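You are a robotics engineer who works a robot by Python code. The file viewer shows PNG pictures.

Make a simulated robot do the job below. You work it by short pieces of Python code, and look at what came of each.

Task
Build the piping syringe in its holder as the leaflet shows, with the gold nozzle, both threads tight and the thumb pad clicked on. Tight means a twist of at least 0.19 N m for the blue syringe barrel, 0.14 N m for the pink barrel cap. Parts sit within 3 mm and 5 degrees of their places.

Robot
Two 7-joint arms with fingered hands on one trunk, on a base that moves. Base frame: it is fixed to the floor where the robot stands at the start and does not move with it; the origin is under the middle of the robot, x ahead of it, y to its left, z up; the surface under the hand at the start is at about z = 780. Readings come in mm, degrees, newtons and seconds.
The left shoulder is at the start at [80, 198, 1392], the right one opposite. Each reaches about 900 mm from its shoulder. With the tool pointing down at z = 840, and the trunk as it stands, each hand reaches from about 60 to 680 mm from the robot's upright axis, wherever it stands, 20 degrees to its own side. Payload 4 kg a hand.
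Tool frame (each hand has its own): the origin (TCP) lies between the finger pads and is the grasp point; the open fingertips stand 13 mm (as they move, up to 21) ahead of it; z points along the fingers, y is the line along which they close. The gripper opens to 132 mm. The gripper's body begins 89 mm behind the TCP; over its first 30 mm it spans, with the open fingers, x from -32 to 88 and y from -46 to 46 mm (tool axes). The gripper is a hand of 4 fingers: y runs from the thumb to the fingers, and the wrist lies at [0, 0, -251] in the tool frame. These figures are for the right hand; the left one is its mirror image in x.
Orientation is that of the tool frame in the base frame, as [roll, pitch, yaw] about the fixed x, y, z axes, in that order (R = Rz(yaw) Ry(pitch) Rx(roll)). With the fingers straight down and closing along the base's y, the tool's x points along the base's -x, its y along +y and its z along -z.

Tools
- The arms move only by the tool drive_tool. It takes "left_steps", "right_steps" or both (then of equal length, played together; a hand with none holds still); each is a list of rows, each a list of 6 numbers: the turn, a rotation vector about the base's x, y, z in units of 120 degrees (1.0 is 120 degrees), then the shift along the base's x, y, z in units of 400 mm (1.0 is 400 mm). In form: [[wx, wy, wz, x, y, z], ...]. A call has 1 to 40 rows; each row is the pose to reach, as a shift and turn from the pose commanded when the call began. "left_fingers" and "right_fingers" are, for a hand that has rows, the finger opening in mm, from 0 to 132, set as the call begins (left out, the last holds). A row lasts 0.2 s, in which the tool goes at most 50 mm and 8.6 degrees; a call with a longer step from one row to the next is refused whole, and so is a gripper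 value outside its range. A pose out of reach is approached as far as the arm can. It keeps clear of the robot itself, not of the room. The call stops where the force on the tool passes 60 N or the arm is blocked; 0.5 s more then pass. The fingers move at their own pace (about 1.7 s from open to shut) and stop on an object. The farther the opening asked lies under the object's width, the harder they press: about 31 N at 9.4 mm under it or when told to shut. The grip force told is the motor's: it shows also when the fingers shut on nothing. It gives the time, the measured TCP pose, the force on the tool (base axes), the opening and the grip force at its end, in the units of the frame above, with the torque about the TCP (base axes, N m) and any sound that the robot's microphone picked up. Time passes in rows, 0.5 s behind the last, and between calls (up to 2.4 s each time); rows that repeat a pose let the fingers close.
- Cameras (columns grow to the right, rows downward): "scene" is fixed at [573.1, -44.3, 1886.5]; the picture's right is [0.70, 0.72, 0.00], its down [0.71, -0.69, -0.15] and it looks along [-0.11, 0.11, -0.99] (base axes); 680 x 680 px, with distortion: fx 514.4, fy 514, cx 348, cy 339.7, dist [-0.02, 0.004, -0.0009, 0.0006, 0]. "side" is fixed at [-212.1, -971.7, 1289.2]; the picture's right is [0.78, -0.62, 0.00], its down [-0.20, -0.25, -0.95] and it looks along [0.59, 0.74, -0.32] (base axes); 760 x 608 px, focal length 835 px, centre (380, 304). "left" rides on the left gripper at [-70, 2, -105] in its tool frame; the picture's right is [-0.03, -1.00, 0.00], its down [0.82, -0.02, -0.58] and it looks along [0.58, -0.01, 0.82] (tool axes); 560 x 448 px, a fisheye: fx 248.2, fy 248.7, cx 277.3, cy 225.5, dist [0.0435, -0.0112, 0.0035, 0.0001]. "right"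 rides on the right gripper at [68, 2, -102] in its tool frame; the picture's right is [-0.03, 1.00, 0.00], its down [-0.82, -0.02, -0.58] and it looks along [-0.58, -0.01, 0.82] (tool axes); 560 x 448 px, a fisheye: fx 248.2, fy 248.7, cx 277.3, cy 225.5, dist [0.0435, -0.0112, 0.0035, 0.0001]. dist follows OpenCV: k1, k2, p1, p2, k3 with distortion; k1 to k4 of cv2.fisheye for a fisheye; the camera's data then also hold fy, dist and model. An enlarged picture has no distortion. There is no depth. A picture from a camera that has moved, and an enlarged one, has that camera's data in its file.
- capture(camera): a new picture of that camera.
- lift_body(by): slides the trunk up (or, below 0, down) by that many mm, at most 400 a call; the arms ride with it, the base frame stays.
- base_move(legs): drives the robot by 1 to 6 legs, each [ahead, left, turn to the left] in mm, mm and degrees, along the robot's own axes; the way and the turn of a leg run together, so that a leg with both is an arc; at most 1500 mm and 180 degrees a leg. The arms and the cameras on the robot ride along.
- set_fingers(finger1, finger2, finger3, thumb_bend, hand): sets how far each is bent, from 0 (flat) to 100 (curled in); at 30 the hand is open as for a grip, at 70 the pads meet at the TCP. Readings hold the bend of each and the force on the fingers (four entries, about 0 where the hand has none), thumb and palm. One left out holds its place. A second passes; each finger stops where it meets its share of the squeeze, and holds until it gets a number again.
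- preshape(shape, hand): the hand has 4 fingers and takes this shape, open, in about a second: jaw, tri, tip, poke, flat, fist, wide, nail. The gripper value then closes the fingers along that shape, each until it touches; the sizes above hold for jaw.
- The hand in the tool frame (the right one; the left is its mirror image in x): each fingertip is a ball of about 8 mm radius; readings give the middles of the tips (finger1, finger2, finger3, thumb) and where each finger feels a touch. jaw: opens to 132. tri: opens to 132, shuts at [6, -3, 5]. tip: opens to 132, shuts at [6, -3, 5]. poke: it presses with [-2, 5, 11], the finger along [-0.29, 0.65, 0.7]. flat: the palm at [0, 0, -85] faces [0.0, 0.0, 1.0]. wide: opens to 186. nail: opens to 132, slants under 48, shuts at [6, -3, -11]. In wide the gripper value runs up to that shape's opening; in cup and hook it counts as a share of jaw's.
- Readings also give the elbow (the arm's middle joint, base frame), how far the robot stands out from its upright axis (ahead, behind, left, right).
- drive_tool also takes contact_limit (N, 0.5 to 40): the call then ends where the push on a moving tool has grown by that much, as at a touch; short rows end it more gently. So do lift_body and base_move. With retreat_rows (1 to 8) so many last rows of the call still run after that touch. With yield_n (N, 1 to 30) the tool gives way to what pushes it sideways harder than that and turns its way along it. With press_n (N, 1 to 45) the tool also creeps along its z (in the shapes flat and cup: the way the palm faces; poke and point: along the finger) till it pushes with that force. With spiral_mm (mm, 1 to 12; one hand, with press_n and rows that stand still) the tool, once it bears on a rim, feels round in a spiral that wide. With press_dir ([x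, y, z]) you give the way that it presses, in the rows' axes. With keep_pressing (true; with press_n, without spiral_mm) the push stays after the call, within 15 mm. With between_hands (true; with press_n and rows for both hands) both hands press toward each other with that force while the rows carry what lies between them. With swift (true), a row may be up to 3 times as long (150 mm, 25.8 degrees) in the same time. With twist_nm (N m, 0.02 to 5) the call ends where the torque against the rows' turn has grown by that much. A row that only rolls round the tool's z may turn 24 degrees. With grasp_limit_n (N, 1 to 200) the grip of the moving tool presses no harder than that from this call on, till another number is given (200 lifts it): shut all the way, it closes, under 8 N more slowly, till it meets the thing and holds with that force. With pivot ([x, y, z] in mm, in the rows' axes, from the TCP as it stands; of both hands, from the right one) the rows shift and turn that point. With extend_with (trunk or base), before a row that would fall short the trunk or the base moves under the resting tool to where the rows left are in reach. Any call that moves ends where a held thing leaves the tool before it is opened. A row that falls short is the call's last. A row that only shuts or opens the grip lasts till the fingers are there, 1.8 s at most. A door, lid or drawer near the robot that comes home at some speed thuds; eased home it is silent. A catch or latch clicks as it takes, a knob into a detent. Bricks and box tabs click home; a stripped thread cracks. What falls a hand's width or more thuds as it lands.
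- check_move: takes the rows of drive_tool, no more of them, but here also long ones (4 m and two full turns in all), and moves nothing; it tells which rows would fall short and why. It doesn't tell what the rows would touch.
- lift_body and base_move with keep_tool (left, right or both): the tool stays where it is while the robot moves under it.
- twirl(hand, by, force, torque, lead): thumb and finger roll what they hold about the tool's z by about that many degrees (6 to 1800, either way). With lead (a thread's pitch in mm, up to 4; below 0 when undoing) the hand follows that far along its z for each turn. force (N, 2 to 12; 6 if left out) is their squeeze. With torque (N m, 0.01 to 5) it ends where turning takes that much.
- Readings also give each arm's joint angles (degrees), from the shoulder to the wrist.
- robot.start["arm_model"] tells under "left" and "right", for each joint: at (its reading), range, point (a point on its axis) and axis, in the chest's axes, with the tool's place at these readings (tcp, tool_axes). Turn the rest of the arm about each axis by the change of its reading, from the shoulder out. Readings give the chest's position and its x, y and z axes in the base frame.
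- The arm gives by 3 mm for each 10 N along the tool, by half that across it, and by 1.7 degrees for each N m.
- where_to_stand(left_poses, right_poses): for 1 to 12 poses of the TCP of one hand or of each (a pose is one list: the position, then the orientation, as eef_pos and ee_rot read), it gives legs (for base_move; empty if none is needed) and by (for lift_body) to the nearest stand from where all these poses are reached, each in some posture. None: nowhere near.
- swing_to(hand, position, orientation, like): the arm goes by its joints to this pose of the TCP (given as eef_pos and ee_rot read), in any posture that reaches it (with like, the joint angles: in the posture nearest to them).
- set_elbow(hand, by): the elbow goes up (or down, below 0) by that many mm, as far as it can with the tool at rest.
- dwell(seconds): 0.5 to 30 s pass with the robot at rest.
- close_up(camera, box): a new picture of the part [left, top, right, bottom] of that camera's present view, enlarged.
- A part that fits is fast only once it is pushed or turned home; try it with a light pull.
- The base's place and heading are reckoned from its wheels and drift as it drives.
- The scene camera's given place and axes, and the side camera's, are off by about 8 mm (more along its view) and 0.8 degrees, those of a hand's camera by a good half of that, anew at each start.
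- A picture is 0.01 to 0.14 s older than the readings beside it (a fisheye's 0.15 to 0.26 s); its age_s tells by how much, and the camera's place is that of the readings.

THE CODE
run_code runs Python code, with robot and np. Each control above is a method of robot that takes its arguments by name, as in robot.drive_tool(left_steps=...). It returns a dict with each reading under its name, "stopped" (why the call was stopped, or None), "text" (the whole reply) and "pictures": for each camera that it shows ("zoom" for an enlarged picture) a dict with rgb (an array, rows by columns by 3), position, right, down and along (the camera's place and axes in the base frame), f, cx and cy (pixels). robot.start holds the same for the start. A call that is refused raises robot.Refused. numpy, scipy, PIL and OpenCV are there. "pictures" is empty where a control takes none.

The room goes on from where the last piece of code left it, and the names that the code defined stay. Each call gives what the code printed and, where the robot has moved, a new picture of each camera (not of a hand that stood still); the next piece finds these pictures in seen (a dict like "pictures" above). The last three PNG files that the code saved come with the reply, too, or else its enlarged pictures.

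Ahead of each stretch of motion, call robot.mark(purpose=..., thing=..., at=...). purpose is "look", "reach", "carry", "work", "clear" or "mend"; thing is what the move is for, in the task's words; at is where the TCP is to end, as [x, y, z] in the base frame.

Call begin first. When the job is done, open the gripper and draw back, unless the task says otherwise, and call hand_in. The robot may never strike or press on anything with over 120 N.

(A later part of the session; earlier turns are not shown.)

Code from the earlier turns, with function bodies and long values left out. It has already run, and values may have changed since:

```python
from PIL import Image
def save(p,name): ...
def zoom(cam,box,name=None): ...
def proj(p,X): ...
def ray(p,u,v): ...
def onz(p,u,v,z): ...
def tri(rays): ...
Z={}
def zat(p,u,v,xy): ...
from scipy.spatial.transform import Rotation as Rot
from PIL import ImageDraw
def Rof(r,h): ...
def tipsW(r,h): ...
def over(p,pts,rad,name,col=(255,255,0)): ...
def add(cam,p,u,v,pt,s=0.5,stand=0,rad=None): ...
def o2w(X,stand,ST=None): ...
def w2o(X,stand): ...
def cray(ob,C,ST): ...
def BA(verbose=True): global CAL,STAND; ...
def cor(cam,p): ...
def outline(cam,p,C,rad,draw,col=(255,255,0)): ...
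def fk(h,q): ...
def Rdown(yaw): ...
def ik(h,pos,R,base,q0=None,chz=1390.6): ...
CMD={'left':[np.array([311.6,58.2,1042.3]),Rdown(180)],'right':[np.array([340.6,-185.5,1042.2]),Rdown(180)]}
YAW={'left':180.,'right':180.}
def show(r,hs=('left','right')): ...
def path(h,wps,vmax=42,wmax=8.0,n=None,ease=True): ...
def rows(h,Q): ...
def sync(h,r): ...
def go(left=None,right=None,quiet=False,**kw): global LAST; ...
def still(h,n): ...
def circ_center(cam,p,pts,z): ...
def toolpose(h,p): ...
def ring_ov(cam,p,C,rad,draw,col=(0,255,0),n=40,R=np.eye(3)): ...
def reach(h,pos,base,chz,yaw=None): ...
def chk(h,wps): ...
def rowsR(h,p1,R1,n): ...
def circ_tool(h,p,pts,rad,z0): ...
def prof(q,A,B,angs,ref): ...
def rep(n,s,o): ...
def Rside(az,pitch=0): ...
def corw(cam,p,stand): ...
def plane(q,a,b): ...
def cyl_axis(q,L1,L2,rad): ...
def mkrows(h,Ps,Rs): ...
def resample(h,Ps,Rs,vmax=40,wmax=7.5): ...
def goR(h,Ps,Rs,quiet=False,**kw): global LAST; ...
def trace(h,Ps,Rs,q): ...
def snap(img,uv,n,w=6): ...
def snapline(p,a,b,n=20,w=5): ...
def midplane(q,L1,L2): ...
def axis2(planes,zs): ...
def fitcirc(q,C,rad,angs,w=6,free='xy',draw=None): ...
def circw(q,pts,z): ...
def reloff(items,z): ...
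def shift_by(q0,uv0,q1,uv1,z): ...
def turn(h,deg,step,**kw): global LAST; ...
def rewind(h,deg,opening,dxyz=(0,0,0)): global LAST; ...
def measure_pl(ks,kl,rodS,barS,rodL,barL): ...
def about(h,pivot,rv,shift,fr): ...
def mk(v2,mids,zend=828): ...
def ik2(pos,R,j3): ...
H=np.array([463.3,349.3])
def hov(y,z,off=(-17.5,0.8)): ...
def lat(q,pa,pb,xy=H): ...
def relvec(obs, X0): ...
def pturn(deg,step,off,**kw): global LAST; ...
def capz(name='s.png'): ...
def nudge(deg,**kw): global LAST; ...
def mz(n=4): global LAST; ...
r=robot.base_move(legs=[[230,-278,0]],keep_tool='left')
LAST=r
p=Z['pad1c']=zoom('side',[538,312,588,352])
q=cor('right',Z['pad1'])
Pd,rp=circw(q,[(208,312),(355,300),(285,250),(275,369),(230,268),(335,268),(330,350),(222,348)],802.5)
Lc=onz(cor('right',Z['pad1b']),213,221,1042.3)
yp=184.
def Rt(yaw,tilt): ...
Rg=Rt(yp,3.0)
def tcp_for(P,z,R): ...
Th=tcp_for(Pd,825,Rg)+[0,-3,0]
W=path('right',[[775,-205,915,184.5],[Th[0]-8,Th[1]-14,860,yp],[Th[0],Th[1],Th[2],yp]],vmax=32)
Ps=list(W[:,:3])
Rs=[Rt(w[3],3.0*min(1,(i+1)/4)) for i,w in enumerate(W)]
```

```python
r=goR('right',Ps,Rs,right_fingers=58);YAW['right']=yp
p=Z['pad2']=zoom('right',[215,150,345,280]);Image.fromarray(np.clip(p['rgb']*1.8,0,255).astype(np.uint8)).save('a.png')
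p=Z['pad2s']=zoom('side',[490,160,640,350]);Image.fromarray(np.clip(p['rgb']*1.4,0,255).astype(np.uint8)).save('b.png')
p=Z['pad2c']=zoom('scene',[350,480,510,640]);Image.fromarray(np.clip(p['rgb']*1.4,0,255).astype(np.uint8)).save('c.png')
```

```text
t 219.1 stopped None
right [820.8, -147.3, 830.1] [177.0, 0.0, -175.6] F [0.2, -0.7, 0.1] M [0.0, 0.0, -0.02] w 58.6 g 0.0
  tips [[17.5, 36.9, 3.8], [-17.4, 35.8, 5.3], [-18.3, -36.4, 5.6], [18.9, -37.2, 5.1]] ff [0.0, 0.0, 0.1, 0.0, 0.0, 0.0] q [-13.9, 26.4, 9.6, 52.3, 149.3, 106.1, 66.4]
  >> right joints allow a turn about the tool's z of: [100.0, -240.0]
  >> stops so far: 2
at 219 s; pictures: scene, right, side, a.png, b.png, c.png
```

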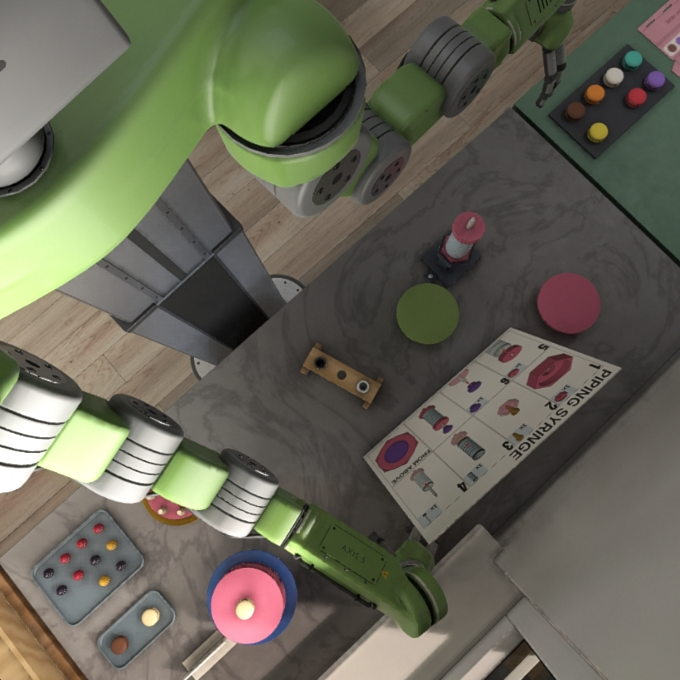

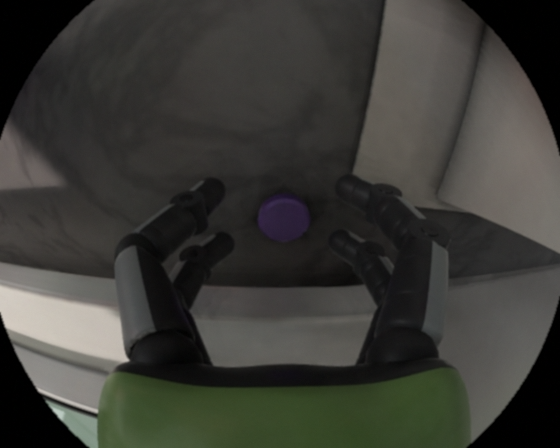

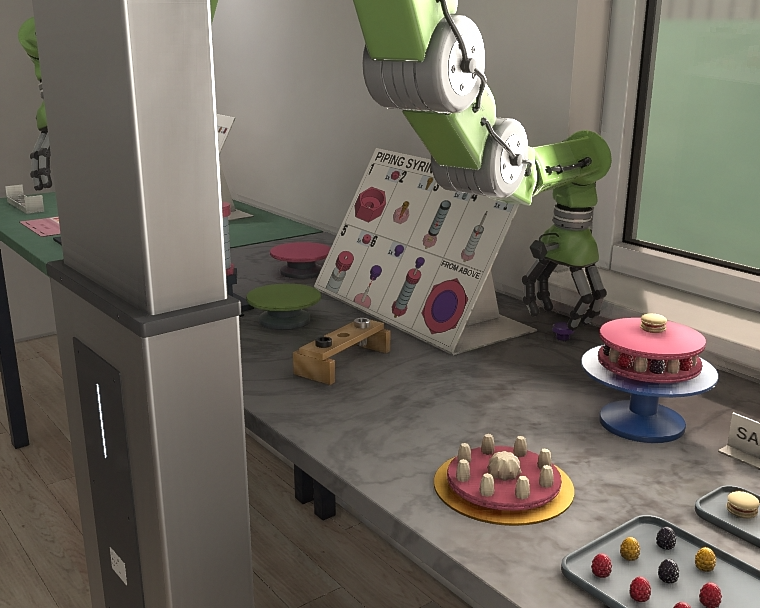

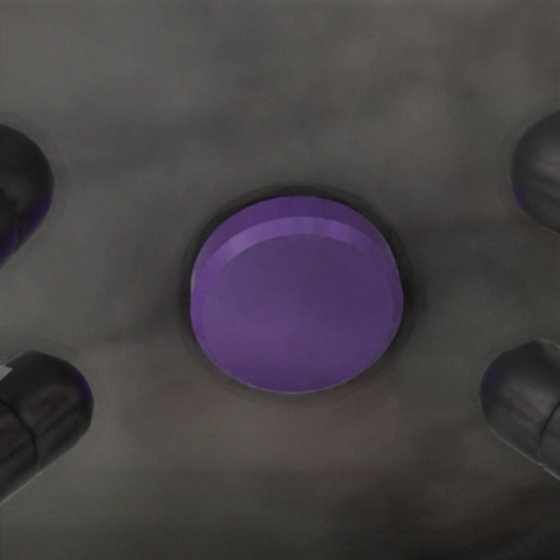

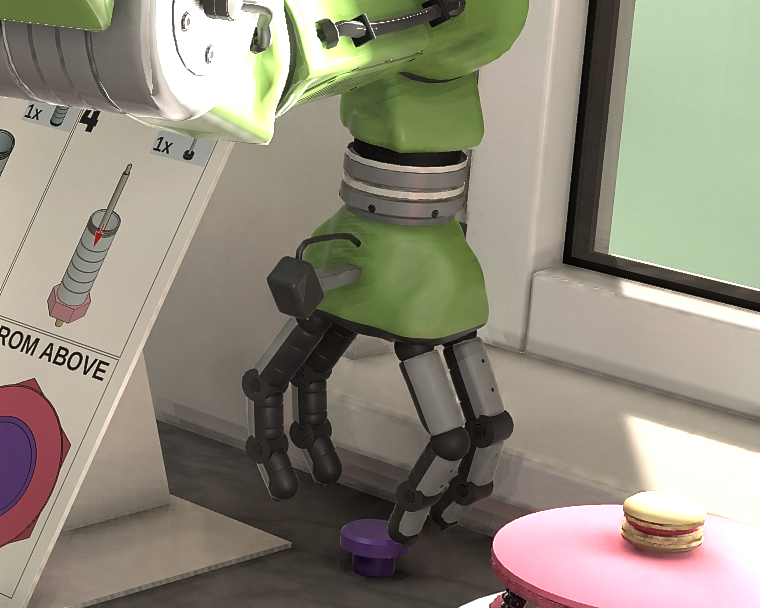

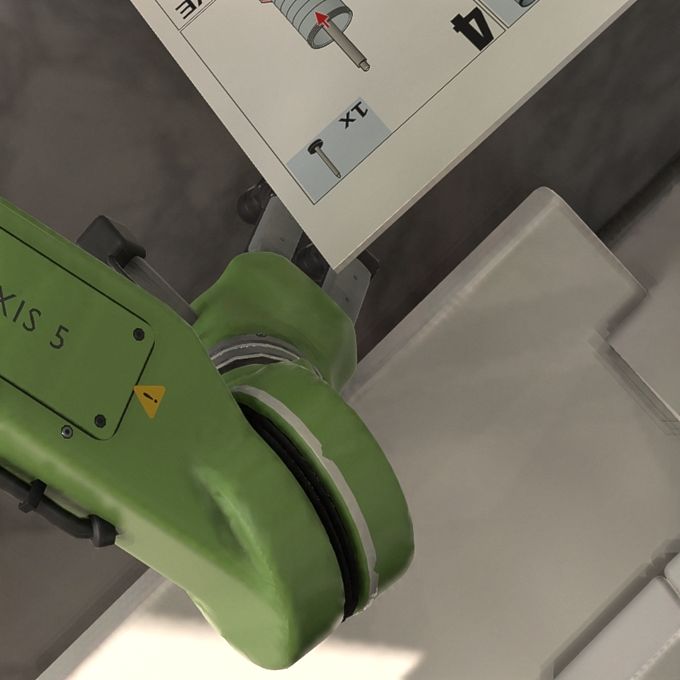

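```python
p=Z['pad2'];q=cor('right',p);tp,R=toolpose('right',p)
for zt in (802.5,):
    C0,r0=circw(q,[(203,315),(392,312),(297,235),(297,392),(230,258),(365,258)],zt);print(C0,r0)
    C,rad,res=fitcirc(q,np.r_[C0[:2],zt-2.3],18,np.r_[np.arange(-100,-60,4),np.arange(60,100,4),np.arange(130,230,5)],w=6,free='xyr',draw='f.png');print(C,rad,res,tp,(C-tp)@R)
qs=cor('side',Z['pad2s'])
im=Image.fromarray(np.clip(Z['pad2s']['rgb']*1.6,0,255).astype(np.uint8));d=ImageDraw.Draw(im)
off=np.array([840,-143.9,0])-np.r_[C[:2],0]
for u,v in proj(qs,tipsW(LAST,'right')+off): d.ellipse([u-2,v-2,u+2,v+2],outline=(0,255,0))
a=np.radians(np.arange(0,360,20))
for z,rr in ((802.5,16),(793.3,18),(780.5,11)):
    for u,v in proj(qs,np.array([840,-143.9,z])+rr*np.c_[np.cos(a),np.sin(a),0*a]): d.point([u,v],fill=(0,255,255))
im.crop((230,400,530,600)).resize((900,600),Image.BICUBIC).save('b.png');print(off)
```

```text
[ 840.89604399 -141.23630416  802.5       ] 15.965628320409431
[ 840.94844083 -141.06210053  800.2       ] 18.13 0.18 [ 821.24474103 -147.50897149  830.85580182] [-20.08893176   3.35599123  30.89900095]
[-0.94844083 -2.83789947  0.        ]
at 219 s; pictures: f.png, b.png
```

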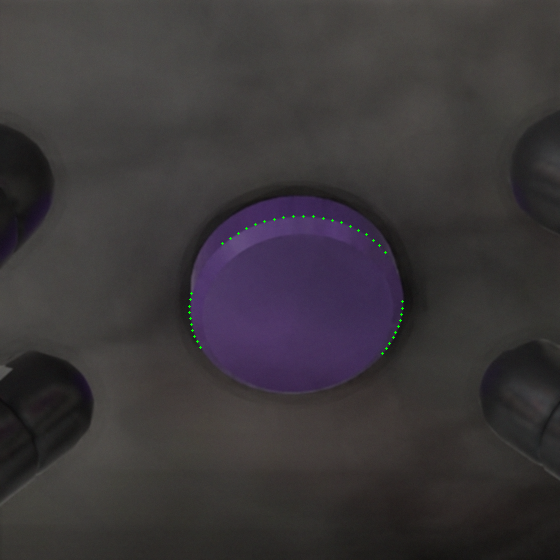

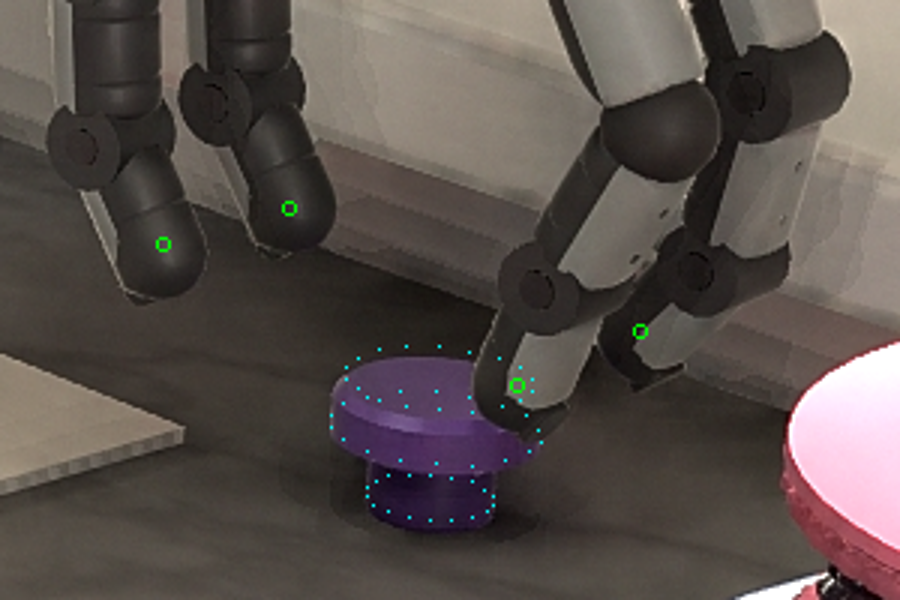

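```python
tgt=np.r_[C[:2],797.0]-R@[-18,0.9,6.3];dl=tgt-tp;dl[2]=803.4-CMD['right'][0][2];print(dl)
c0=CMD['right'][0].copy()
Ps=[c0+np.r_[dl[:2]*min(1,f*2.2),dl[2]*f] for f in (.2,.5,.8,.95,1)]
r=goR('right',Ps,[Rg]*5,grasp_limit_n=18)
p=Z['pad3']=zoom('right',[215,175,345,305]);q=cor('right',p);tp,R=toolpose('right',p)
C,rad,res=fitcirc(q,tp+R@[-18,0.9,3.2],18,np.r_[np.arange(-100,-60,4),np.arange(60,100,4),np.arange(130,230,5)],w=12,free='xyr',draw='f.png');print(C,rad,res,tp,(C-tp)@R)
p=Z['pad3s']=zoom('side',[525,295,605,359]);Image.fromarray(np.clip(p['rgb']*1.7,0,255).astype(np.uint8)).save('b.png')
```

```text
[  1.84160698   3.83149542 -27.49995908]
t 220.5 stopped None
right [823.9, -144.8, 801.9] [177.0, 0.1, -175.6] F [1.1, 0.4, 0.1] M [0.0, 0.02, -0.02] w 58.6 g 0.0
  tips [[17.5, 36.9, 3.8], [-17.4, 35.8, 5.3], [-18.3, -36.4, 5.6], [18.9, -37.2, 5.1]] ff [0.0, 0.0, 0.1, 0.0, 0.1, 0.0] q [-14.3, 30.4, 4.9, 46.8, 153.3, 97.6, 70.3]
  >> right joints allow a turn about the tool's z of: [100.0, -240.0]
  >> stops so far: 2
[ 841.61259432 -142.54228272  799.4921734 ] 18.21 0.19 [ 823.46763222 -145.43875965  802.61871264] [-18.31141073   1.31067632   3.22162082]
at 220 s; pictures: scene, right, side, f.png, b.png
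```

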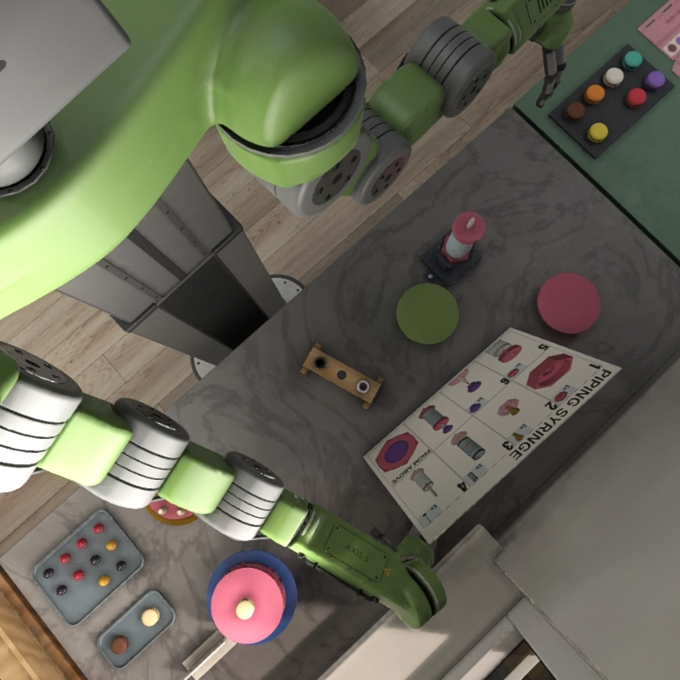

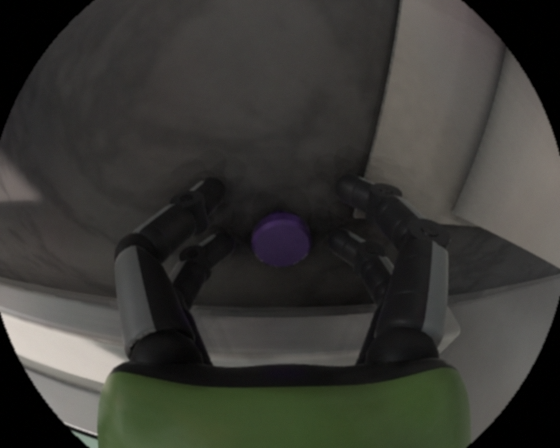

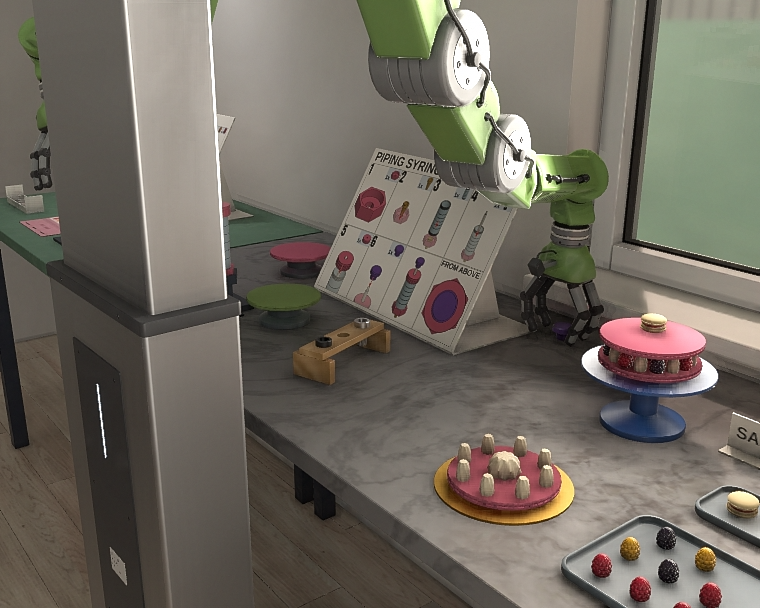

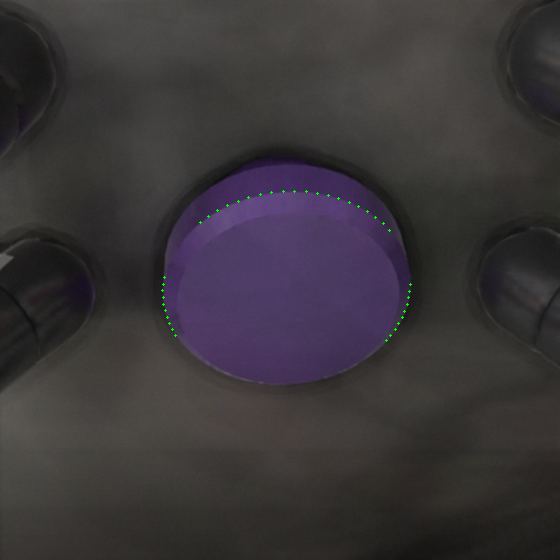

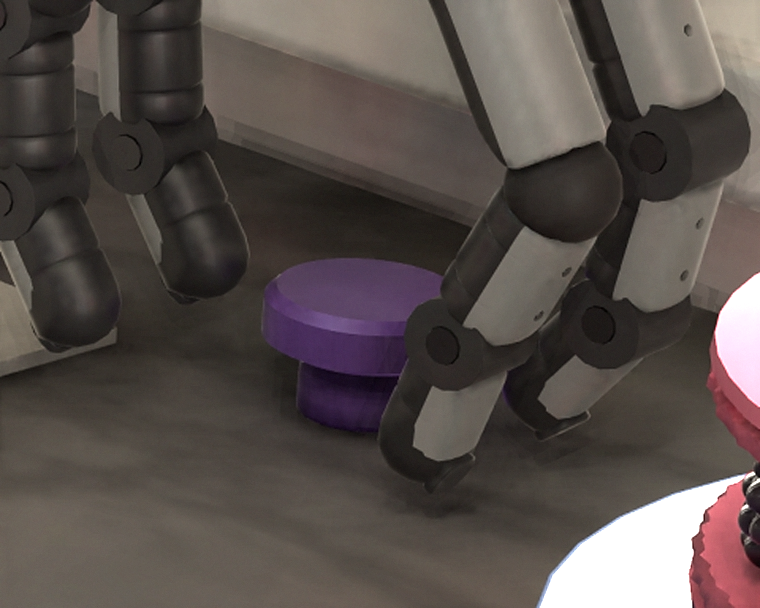

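```python
c0=CMD['right'][0].copy()
r=goR('right',[c0+[0,0,1.3]],[Rg],quiet=True)
r=robot.set_fingers(finger2=65.5,finger3=65.5,hand='right');LAST=r;show(r,['right'])
p=Z['pad4']=zoom('right',[215,175,345,305]);Image.fromarray(np.clip(p['rgb']*2,0,255).astype(np.uint8)).save('a.png')
p=Z['pad4s']=zoom('side',[525,295,605,359]);Image.fromarray(np.clip(p['rgb']*1.7,0,255).astype(np.uint8)).save('b.png')
```

```text
t 222.1 stopped None
right [822.9, -144.4, 803.4] [177.0, 0.1, -175.6] F [1.0, -0.9, 0.7] M [0.0, 0.0, 0.0] w 59.3 g 3.4
  tips [[17.5, 36.9, 3.8], [-17.9, 23.5, 7.4], [-18.0, -24.4, 6.5], [18.9, -37.2, 5.1]] ff [0.1, 3.5, 3.6, 0.0, 0.0, 0.0] q [-14.3, 29.9, 5.3, 47.4, 153.0, 98.3, 70.1]
  >> left_mean force: [0.07, -0.01, 0.0]
  >> right_mean force: [0.22, -0.26, 0.1]
  >> right_touch: [-, [-19.1, 17.5, 5.7], [-18.6, -18.6, 7.4], -]
  >> stops so far: 2
at 222 s; pictures: scene, side, a.png, b.png
```

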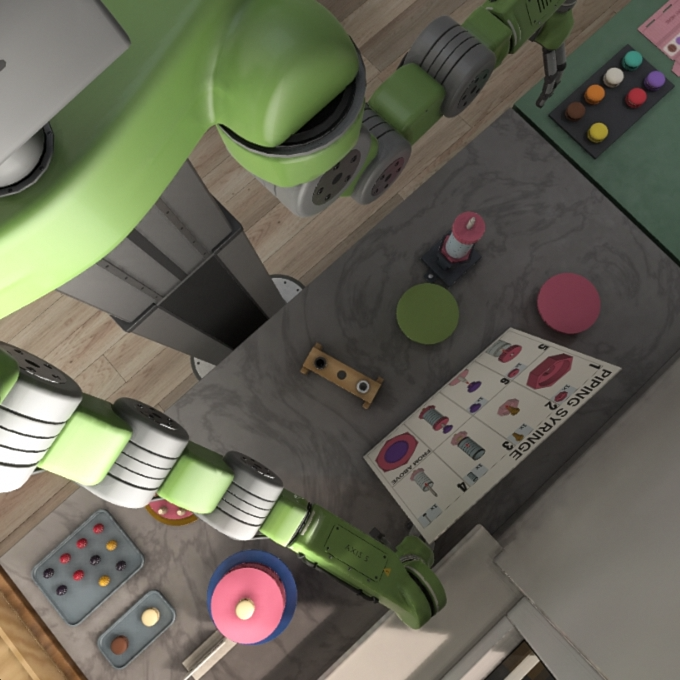

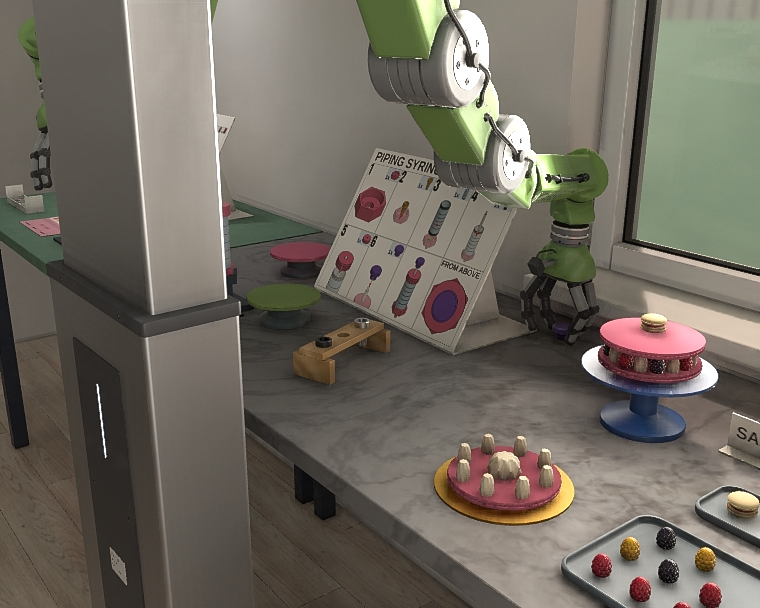

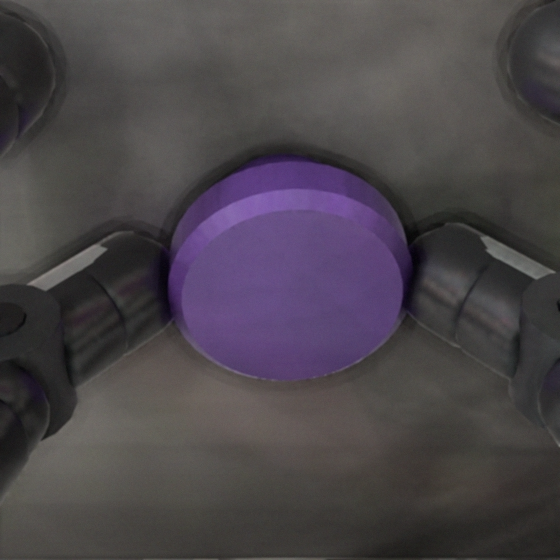

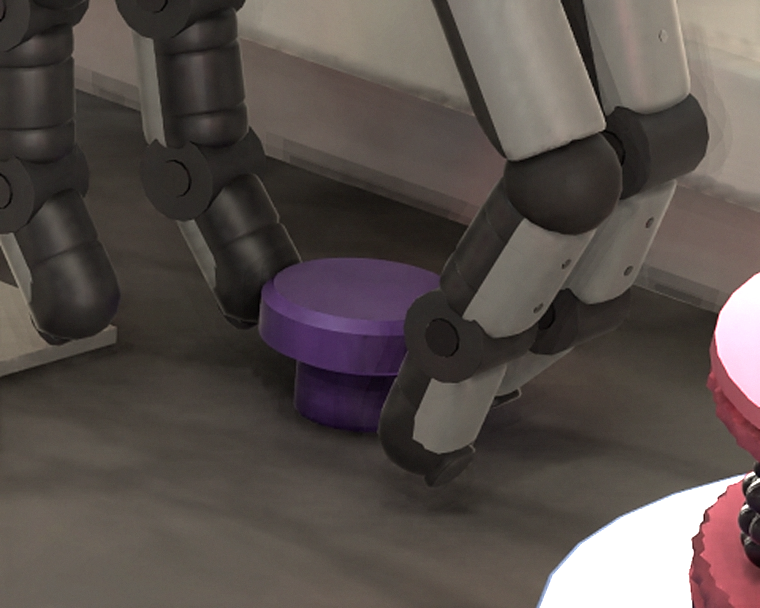

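```python
robot.mark(purpose='carry',thing='purple thumb pad',at=[455,333,1025])
c0=CMD['right'][0].copy()
r=goR('right',[c0+[0,0,d] for d in (3,9,16,22,25)],[Rg]*5)
p=Z['pad5']=zoom('right',[215,175,345,305]);Image.fromarray(np.clip(p['rgb']*2,0,255).astype(np.uint8)).save('a.png')
def padm(p):
    a=p['rgb'].astype(float);m=(a[...,2]>a[...,1]*1.45)&(a[...,0]>a[...,1]*1.15)&(a[...,2]>25);v,u=np.nonzero(m);return len(u),u.mean().round(1),v.mean().round(1)
m0,m1=padm(Z['pad4']),padm(Z['pad5']);print(m0,m1)
ff=r['right_finger forces']
Rs0=None
if min(ff[1],ff[2])>2.5 and abs(m0[1]-m1[1])<6 and abs(m0[2]-m1[2])<6:
    W=path('right',[[814,-162,865,yp],[775,-205,920,yp+4],[725,-222,985,yp+14]],vmax=30)
    Ps=list(W[:,:3]);Rs=[Rot.from_euler('z',w[3]-yp,degrees=True).as_matrix()@Rg for w in W]
    c=robot.check_move(right_steps=mkrows('right',Ps,Rs));print(c['text'][:200])
    if c['text'].startswith('every row'):
        r=goR('right',Ps,Rs);YAW['right']=W[-1,3]
        p=Z['pad6']=zoom('right',[215,175,345,305]);print(padm(p));Image.fromarray(np.clip(p['rgb']*1.6,0,255).astype(np.uint8)).save('b.png')
```

```text
t 223.4 stopped None
right [823.7, -142.8, 828.4] [177.0, 0.1, -175.6] F [-0.1, -0.2, -0.8] M [0.0, -0.01, 0.04] w 59.3 g 4.0
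  tips [[17.5, 36.9, 3.8], [-17.9, 23.5, 7.4], [-18.2, -23.6, 7.4], [18.9, -37.2, 5.1]] ff [0.0, 3.8, 3.7, 0.0, 0.0, 0.1] q [-14.4, 27.1, 9.0, 51.4, 149.9, 104.9, 67.4]
  >> right_touch: [-, [-17.4, 17.5, 7.7], [-18.0, -16.9, 7.8], -]
  >> right joints allow a turn about the tool's z of: [100.0, -240.0]
  >> stops so far: 2
(42158, np.float64(287.6), np.float64(268.9)) (41241, np.float64(285.8), np.float64(264.2))
every row is in reach
right fingertips at the last pose, as now bent (base frame): [[695.0, -193.0, 980.0], [734.0, -194.0, 978.0], [748.0, -238.0, 975.0], [717.0, -263.0, 976.0]]
t 225.8 stopped None
right [723.7, -223.4, 983.7] [177.1, 0.0, -161.8] F [-0.3, -0.6, -0.1] M [-0.02, 0.0, -0.02] w 59.3 g 3.6
  tips [[17.5, 36.9, 3.8], [-17.9, 23.5, 7.4], [-18.2, -23.6, 7.4], [18.9, -37.2, 5.1]] ff [0.0, 3.7, 3.7, 0.1, 0.0, 0.1] q [-7.1, -11.4, 54.6, 72.3, 115.6, 156.8, 13.4]
  >> right_touch: [-, [-17.4, 18.6, 6.6], [-18.4, -16.6, 7.5], -]
  >> right joints allow a turn about the tool's z of: [160.0, -200.0]
  >> stops so far: 2
(41394, np.float64(286.3), np.float64(264.1))
at 226 s; pictures: scene, right, side, a.png, b.png
```

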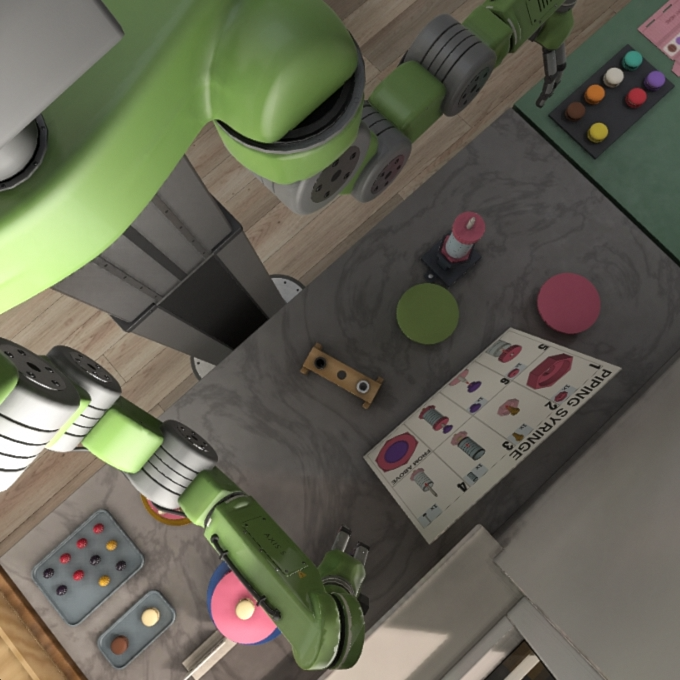

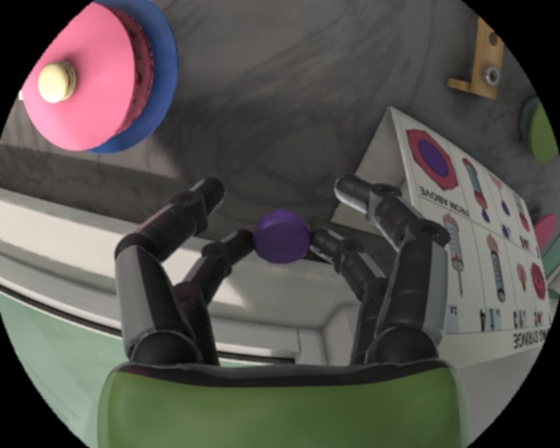

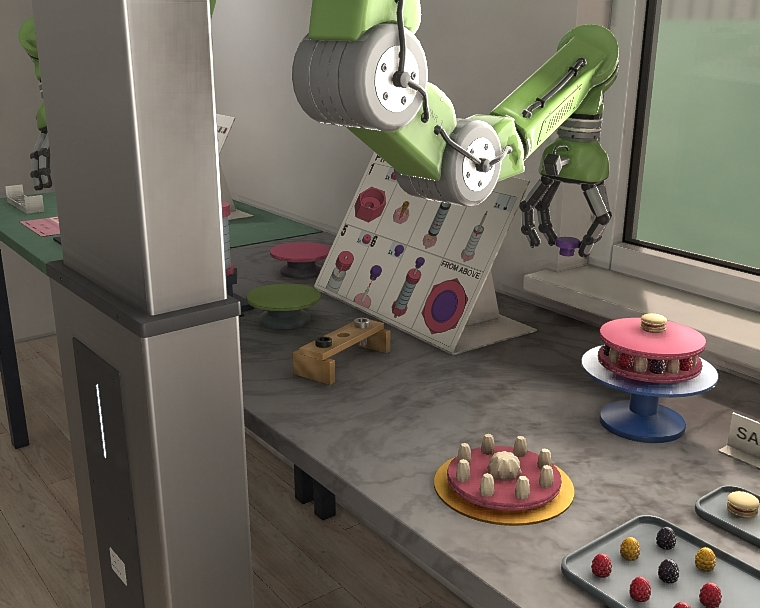

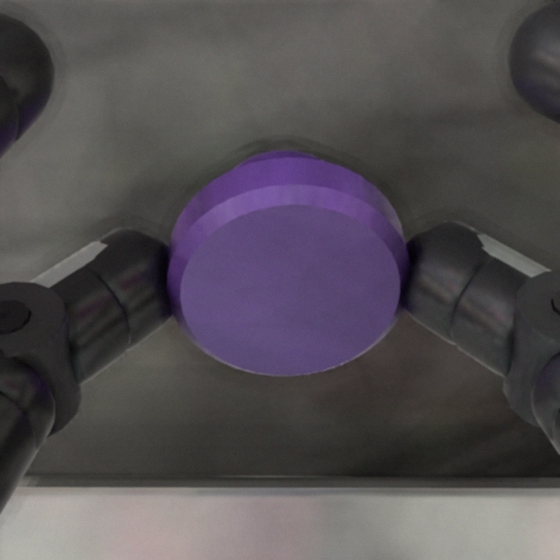

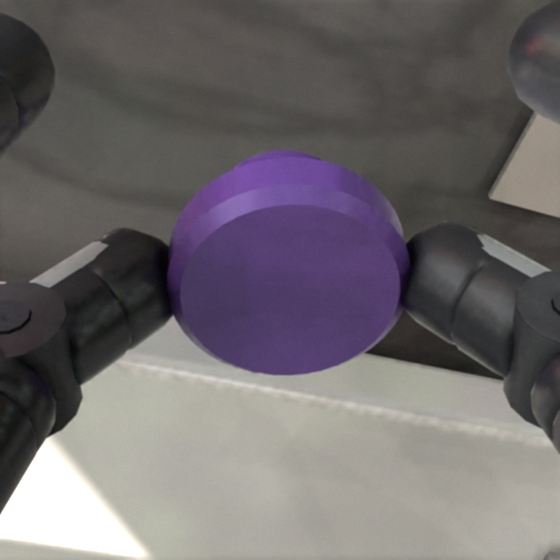

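```python
r=robot.base_move(legs=[[-190,268,0]],keep_tool='left');LAST=r;show(r);print(r['robot x, y, heading'],r['chest position'],r['right_elbow'])
p=Z['pad7']=zoom('right',[215,175,345,305]);print(padm(p))
p=Z['hl']=zoom('left',[300,270,400,370]);Image.fromarray(np.clip(p['rgb']*1.6,0,255).astype(np.uint8)).save('a.png')
p=Z['hr']=zoom('right',[440,100,560,220]);Image.fromarray(np.clip(p['rgb']*1.6,0,255).astype(np.uint8)).save('b.png')
```

```text
t 233.0 stopped None
left [314.4, 613.2, 1001.5] [179.9, -14.2, -81.1] F [-0.1, 0.5, 0.1] M [-0.03, -0.04, 0.02] w 120.3 g 0.1
  tips [[-17.5, 67.6, 6.0], [18.7, 68.4, 5.4], [18.2, -68.8, 5.3], [-19.3, -68.1, 4.7]] ff [0.0, 0.0, 0.1, 0.1, 0.0, 0.1] q [60.1, -39.0, 90.7, 54.7, 118.4, 160.9, -119.7]
right [527.1, 39.5, 983.2] [177.1, 0.0, -161.8] F [0.0, -0.7, 0.0] M [-0.01, 0.02, 0.04] w 59.3 g 3.8
  tips [[17.5, 36.9, 3.8], [-17.9, 23.5, 7.4], [-18.2, -23.6, 7.4], [18.9, -37.2, 5.1]] ff [0.0, 3.8, 3.7, 0.0, 0.0, 0.0] q [-7.2, -11.4, 54.7, 72.3, 115.5, 156.8, 13.4]
  >> right_touch: [-, [-18.4, 17.8, 7.0], [-18.5, -16.8, 6.4], -]
  >> stops so far: 2
[54.5, 169.6, 0.5] [56.0, 168.7, 1398.3] [244.2, -14.6, 1138.6]
(50407, np.float64(299.0), np.float64(301.7))
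at 233 s; pictures: scene, right, left, side, a.png, b.png
```

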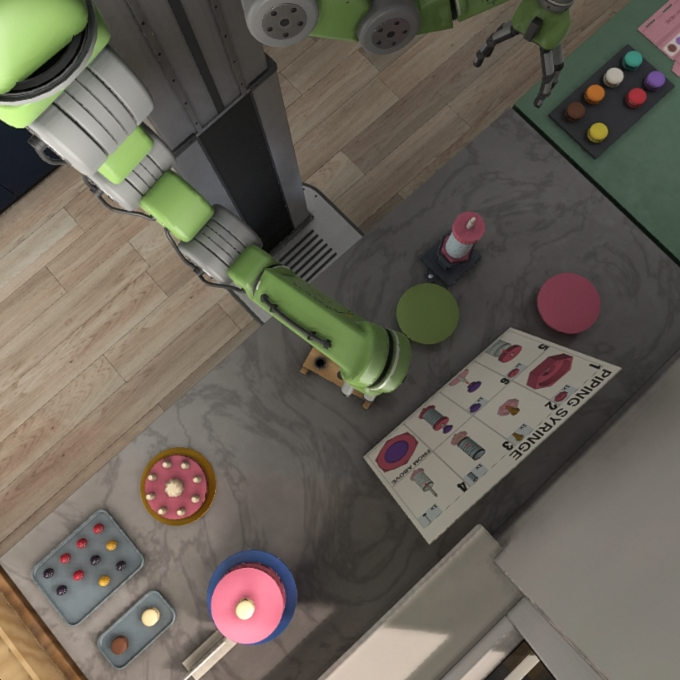

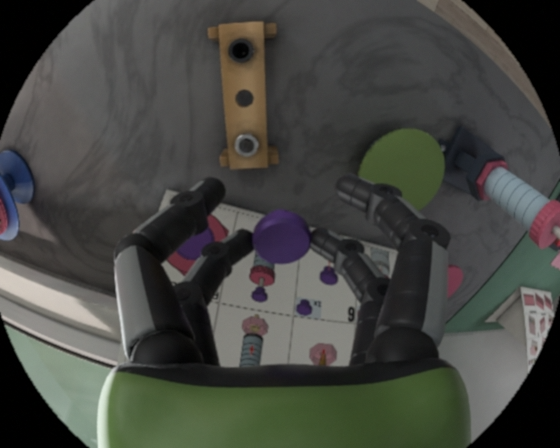

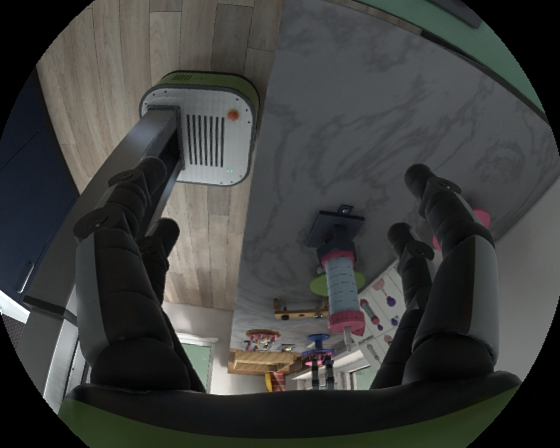

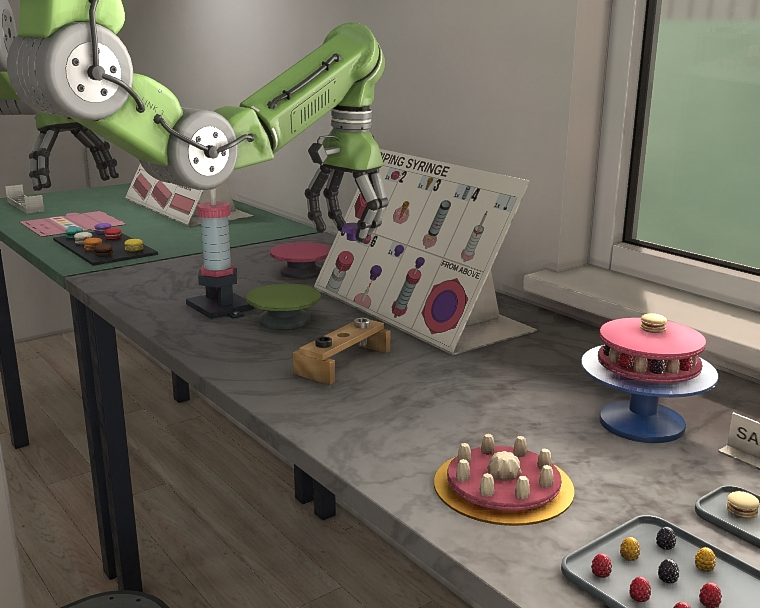

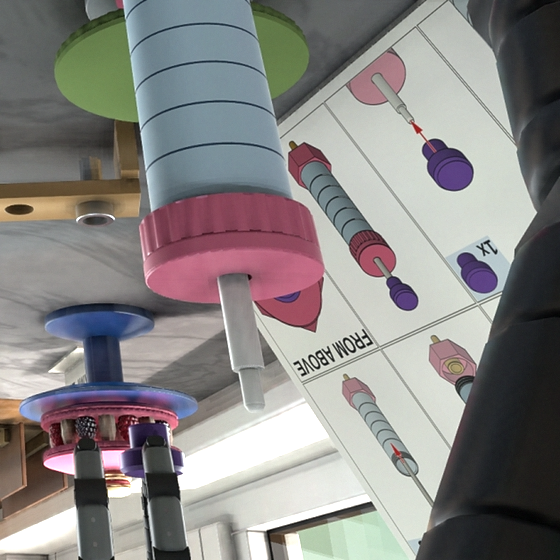

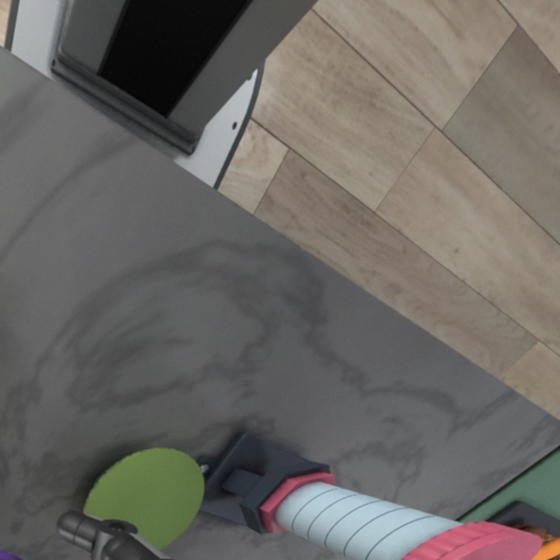

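```python
ql=cor('left',Z['hl']);print('left ray at 972',onz(ql,235,275,972.3),'tip',zat(ql,255,408,H))
CMD['right']=[np.array(LAST['right_eef_pos']),Rof(LAST,'right')];y0=198.2
yh=243.
def Rp(y): return Rot.from_euler('z',y-yp,degrees=True).as_matrix()@Rg
YAW['right']=y0
Hh=np.array([462.5,349.5])
Tv=np.r_[Hh,1046-7]-Rp(yh)@[-18.2,0.3,7];print(Tv)
W=path('right',[[505,140,1030,y0+15],[470,255,1050,yh-11],[Tv[0],Tv[1],Tv[2],yh]],vmax=32)
Ps=list(W[:,:3]);Rs=[Rp(w[3]) for w in W]
c=robot.check_move(right_steps=mkrows('right',Ps,Rs));print(len(W),c['text'][:300])
if c['text'].startswith('every row'):
    r=goR('right',Ps,Rs);YAW['right']=yh
    p=Z['v1s']=zoom('side',[178,152,248,208]);Image.fromarray(np.clip(p['rgb']*1.5,0,255).astype(np.uint8)).save('a.png')
    p=Z['v1l']=zoom('left',[322,312,378,368]);Image.fromarray(np.clip(p['rgb']*1.6,0,255).astype(np.uint8)).save('b.png')
    p=Z['v1r']=zoom('right',[222,150,342,280]);Image.fromarray(np.clip(p['rgb']*1.6,0,255).astype(np.uint8)).save('c.png')
```

```text
left ray at 972 [462.72493998 354.59589381 972.3       ] tip [ 463.92882033  349.60257874 1010.24333425]
[ 454.81685661  332.95990639 1045.90830016]
12 every row is in reach
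right fingertips at the last pose, as now bent (base frame): [[414.0, 334.0, 1043.0], [442.0, 360.0, 1041.0], [483.0, 339.0, 1038.0], [479.0, 299.0, 1039.0]]
t 235.9 stopped None
right [455.2, 332.0, 1043.5] [177.0, 0.1, -117.1] F [1.2, 0.0, 0.0] M [-0.04, -0.03, -0.01] w 59.3 g 3.8
  tips [[17.5, 36.9, 3.8], [-17.9, 23.5, 7.4], [-18.2, -23.6, 7.4], [18.9, -37.2, 5.1]] ff [0.1, 3.7, 3.8, 0.0, 0.0, 0.1] q [-46.3, 8.7, 55.6, 51.4, 114.7, 157.7, 7.0]
  >> right_touch: [-, [-17.9, 18.2, 7.3], [-18.1, -16.3, 6.6], -]
  >> right joints allow a turn about the tool's z of: [170.0, -200.0]
  >> stops so far: 2
at 236 s; pictures: scene, right, side, a.png, b.png, c.png
```

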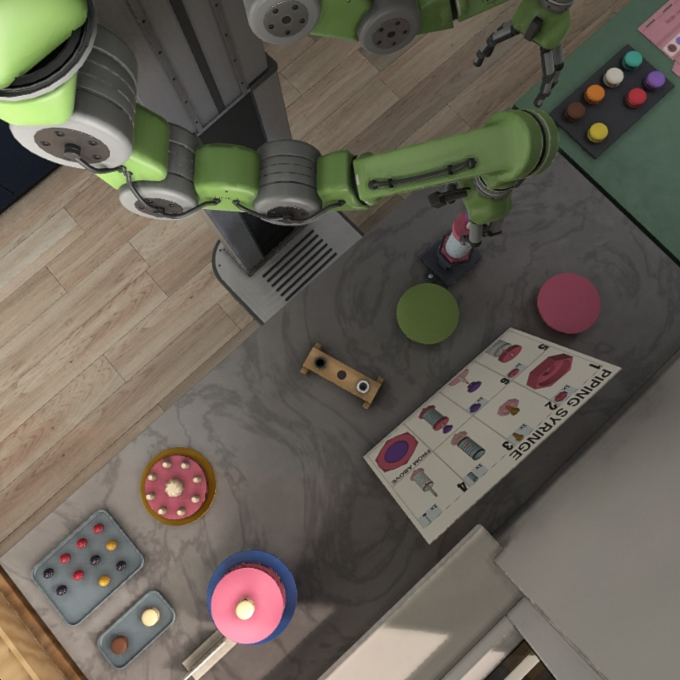

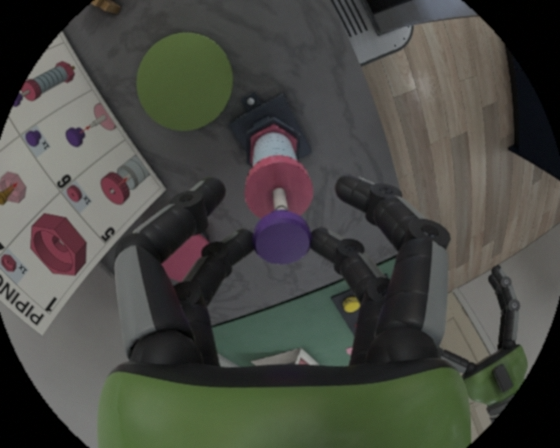

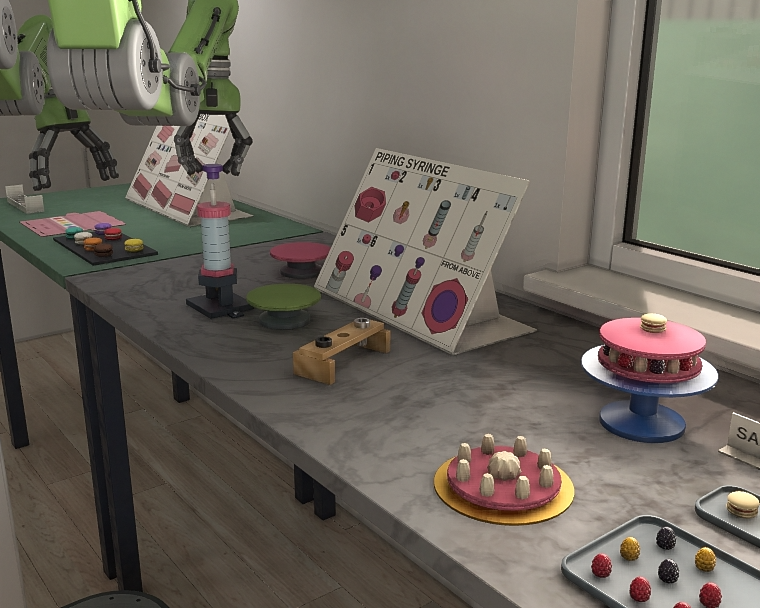

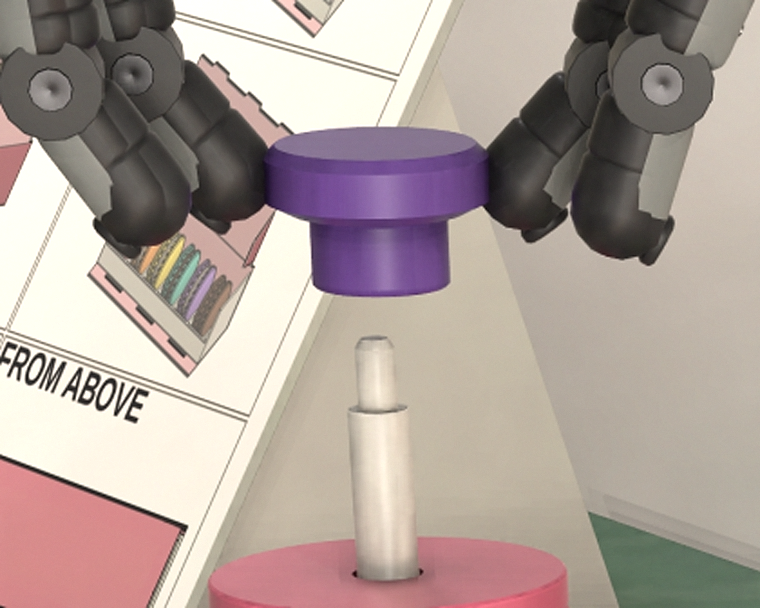

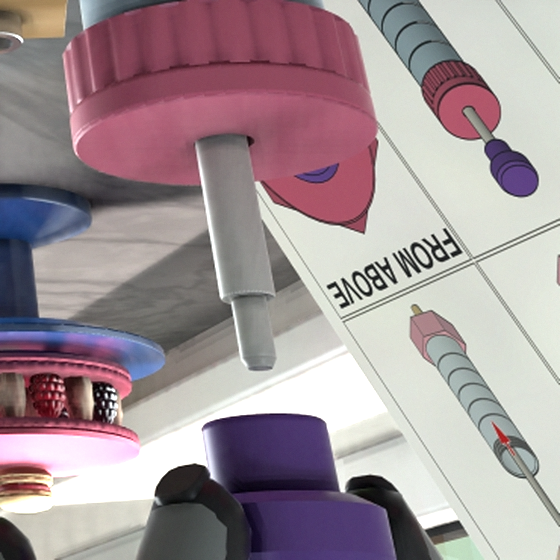

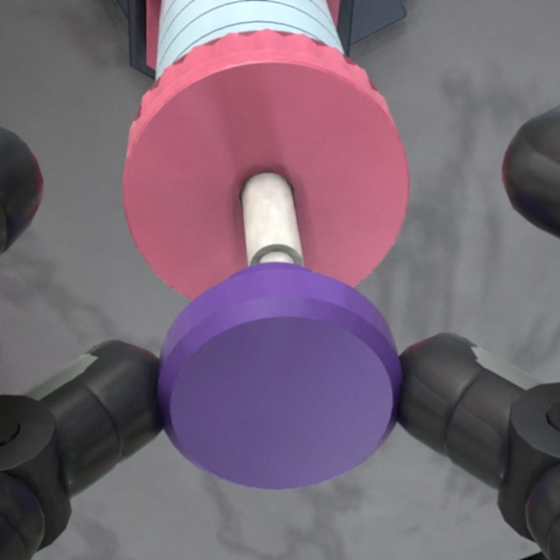

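```python
def axoff(ps,pl,Sp,Sr,Lp,Lr,z=1011):
    qs=cor('side',ps);ql=cor('left',pl);out={}
    for nm,q,p,P_,R_ in (('side',qs,ps,Sp,Sr),('left',ql,pl,Lp,Lr)):
        res=[]
        for L in (P_,R_):
            e=[snapline(p,*l,w=4) for l in L];mid=[(np.array(e[0][i])+np.array(e[1][i]))/2 for i in (0,1)]
            X=[zat(q,*m,H) for m in mid];d=np.r_[H,0]-q['position'];d[2]=0;d/=np.linalg.norm(d);n=np.array([d[1],-d[0],0])
            l=[(x-np.r_[H,0])@n for x in X];zz=[x[2] for x in X];res.append((l,zz));print(nm,np.round(l,2),np.round(zz,1),'tilt',round(np.degrees((l[0]-l[1])/(zz[0]-zz[1])),1))
        out[nm]=(n[:2],res)
    return out
o=axoff(Z['v1s'],Z['v1l'],[((311,228),(313,280)),((449,228),(451,280))],[((355.5,352),(358,403)),((394,352),(396.5,403))],[((203.5,430),(208,465)),((328,430),(338,485))],[((233,308),(241,355)),((268,308),(275,355))])
o2=axoff(Z['v1s'],Z['v1l'],[((266,168),(267,195)),((488,165),(489,192))],[((349.5,415),(356,560)),((408.5,415),(417,560))],[((203.5,430),(208,465)),((328,430),(338,485))],[((196,150),(219,285)),((248,150),(273,285))])
print(o['side'][0],o['left'][0])
```

```text
side [2.11 1.89] [1029.1 1020.7] tilt 1.5
side [-0.12  0.23] [1009.  1000.7] tilt -2.4
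left [1.35 1.25] [1021.3 1028.2] tilt -0.9
left [0.07 0.21] [1001.6 1009.4] tilt 1.1
side [2.73 2.51] [1039.1 1034.7] tilt 2.8
side [-0.17 -0.27] [998.7 974.8] tilt 0.2
left [1.35 1.25] [1021.3 1028.2] tilt -0.9
left [0.14 0.14] [973.6 997.7] tilt -0.0
[ 0.889807   -0.45633704] [-0.90162283 -0.43252315]
at 236 s; pictures: none, as the robot has not moved
```

```python
p0,R0=CMD['right'];pv=p0+R0@[-18.2,0,23]
ns=np.array([0.89,-0.456,0]);ax=np.cross(ns,[0,0,1.]);  # turns the top away from +ns
rv=ax*np.radians(2.2);print((Rot.from_rotvec(rv).as_matrix()@R0)@[0,0,-251])
Ps,Rs=about('right',pv,rv,[-0.4,3.5,-5.5],[.4,.85,1])
r=goR('right',Ps,Rs)
p=Z['v2s']=zoom('side',[178,152,248,208]);Image.fromarray(np.clip(p['rgb']*1.5,0,255).astype(np.uint8)).save('a.png')
p=Z['v2l']=zoom('left',[322,312,378,368]);Image.fromarray(np.clip(p['rgb']*1.6,0,255).astype(np.uint8)).save('b.png')
```

```text
[  2.68773004  -2.37360869 250.97438532]
t 236.7 stopped None
right [453.8, 334.9, 1039.2] [179.0, 0.2, -117.2] F [0.3, 0.6, -0.5] M [-0.01, 0.01, 0.02] w 59.3 g 3.4
  tips [[17.5, 36.9, 3.8], [-17.9, 23.5, 7.4], [-18.2, -23.6, 7.4], [18.9, -37.2, 5.1]] ff [0.1, 3.7, 3.7, 0.0, 0.0, 0.0] q [-47.7, 8.2, 54.8, 51.7, 116.8, 153.0, 11.6]
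  >> right_touch: [-, [-19.2, 18.0, 7.8], [-18.2, -17.2, 7.2], -]
  >> right joints allow a turn about the tool's z of: [170.0, -200.0]
  >> stops so far: 2
at 237 s; pictures: scene, right, side, a.png, b.png
```

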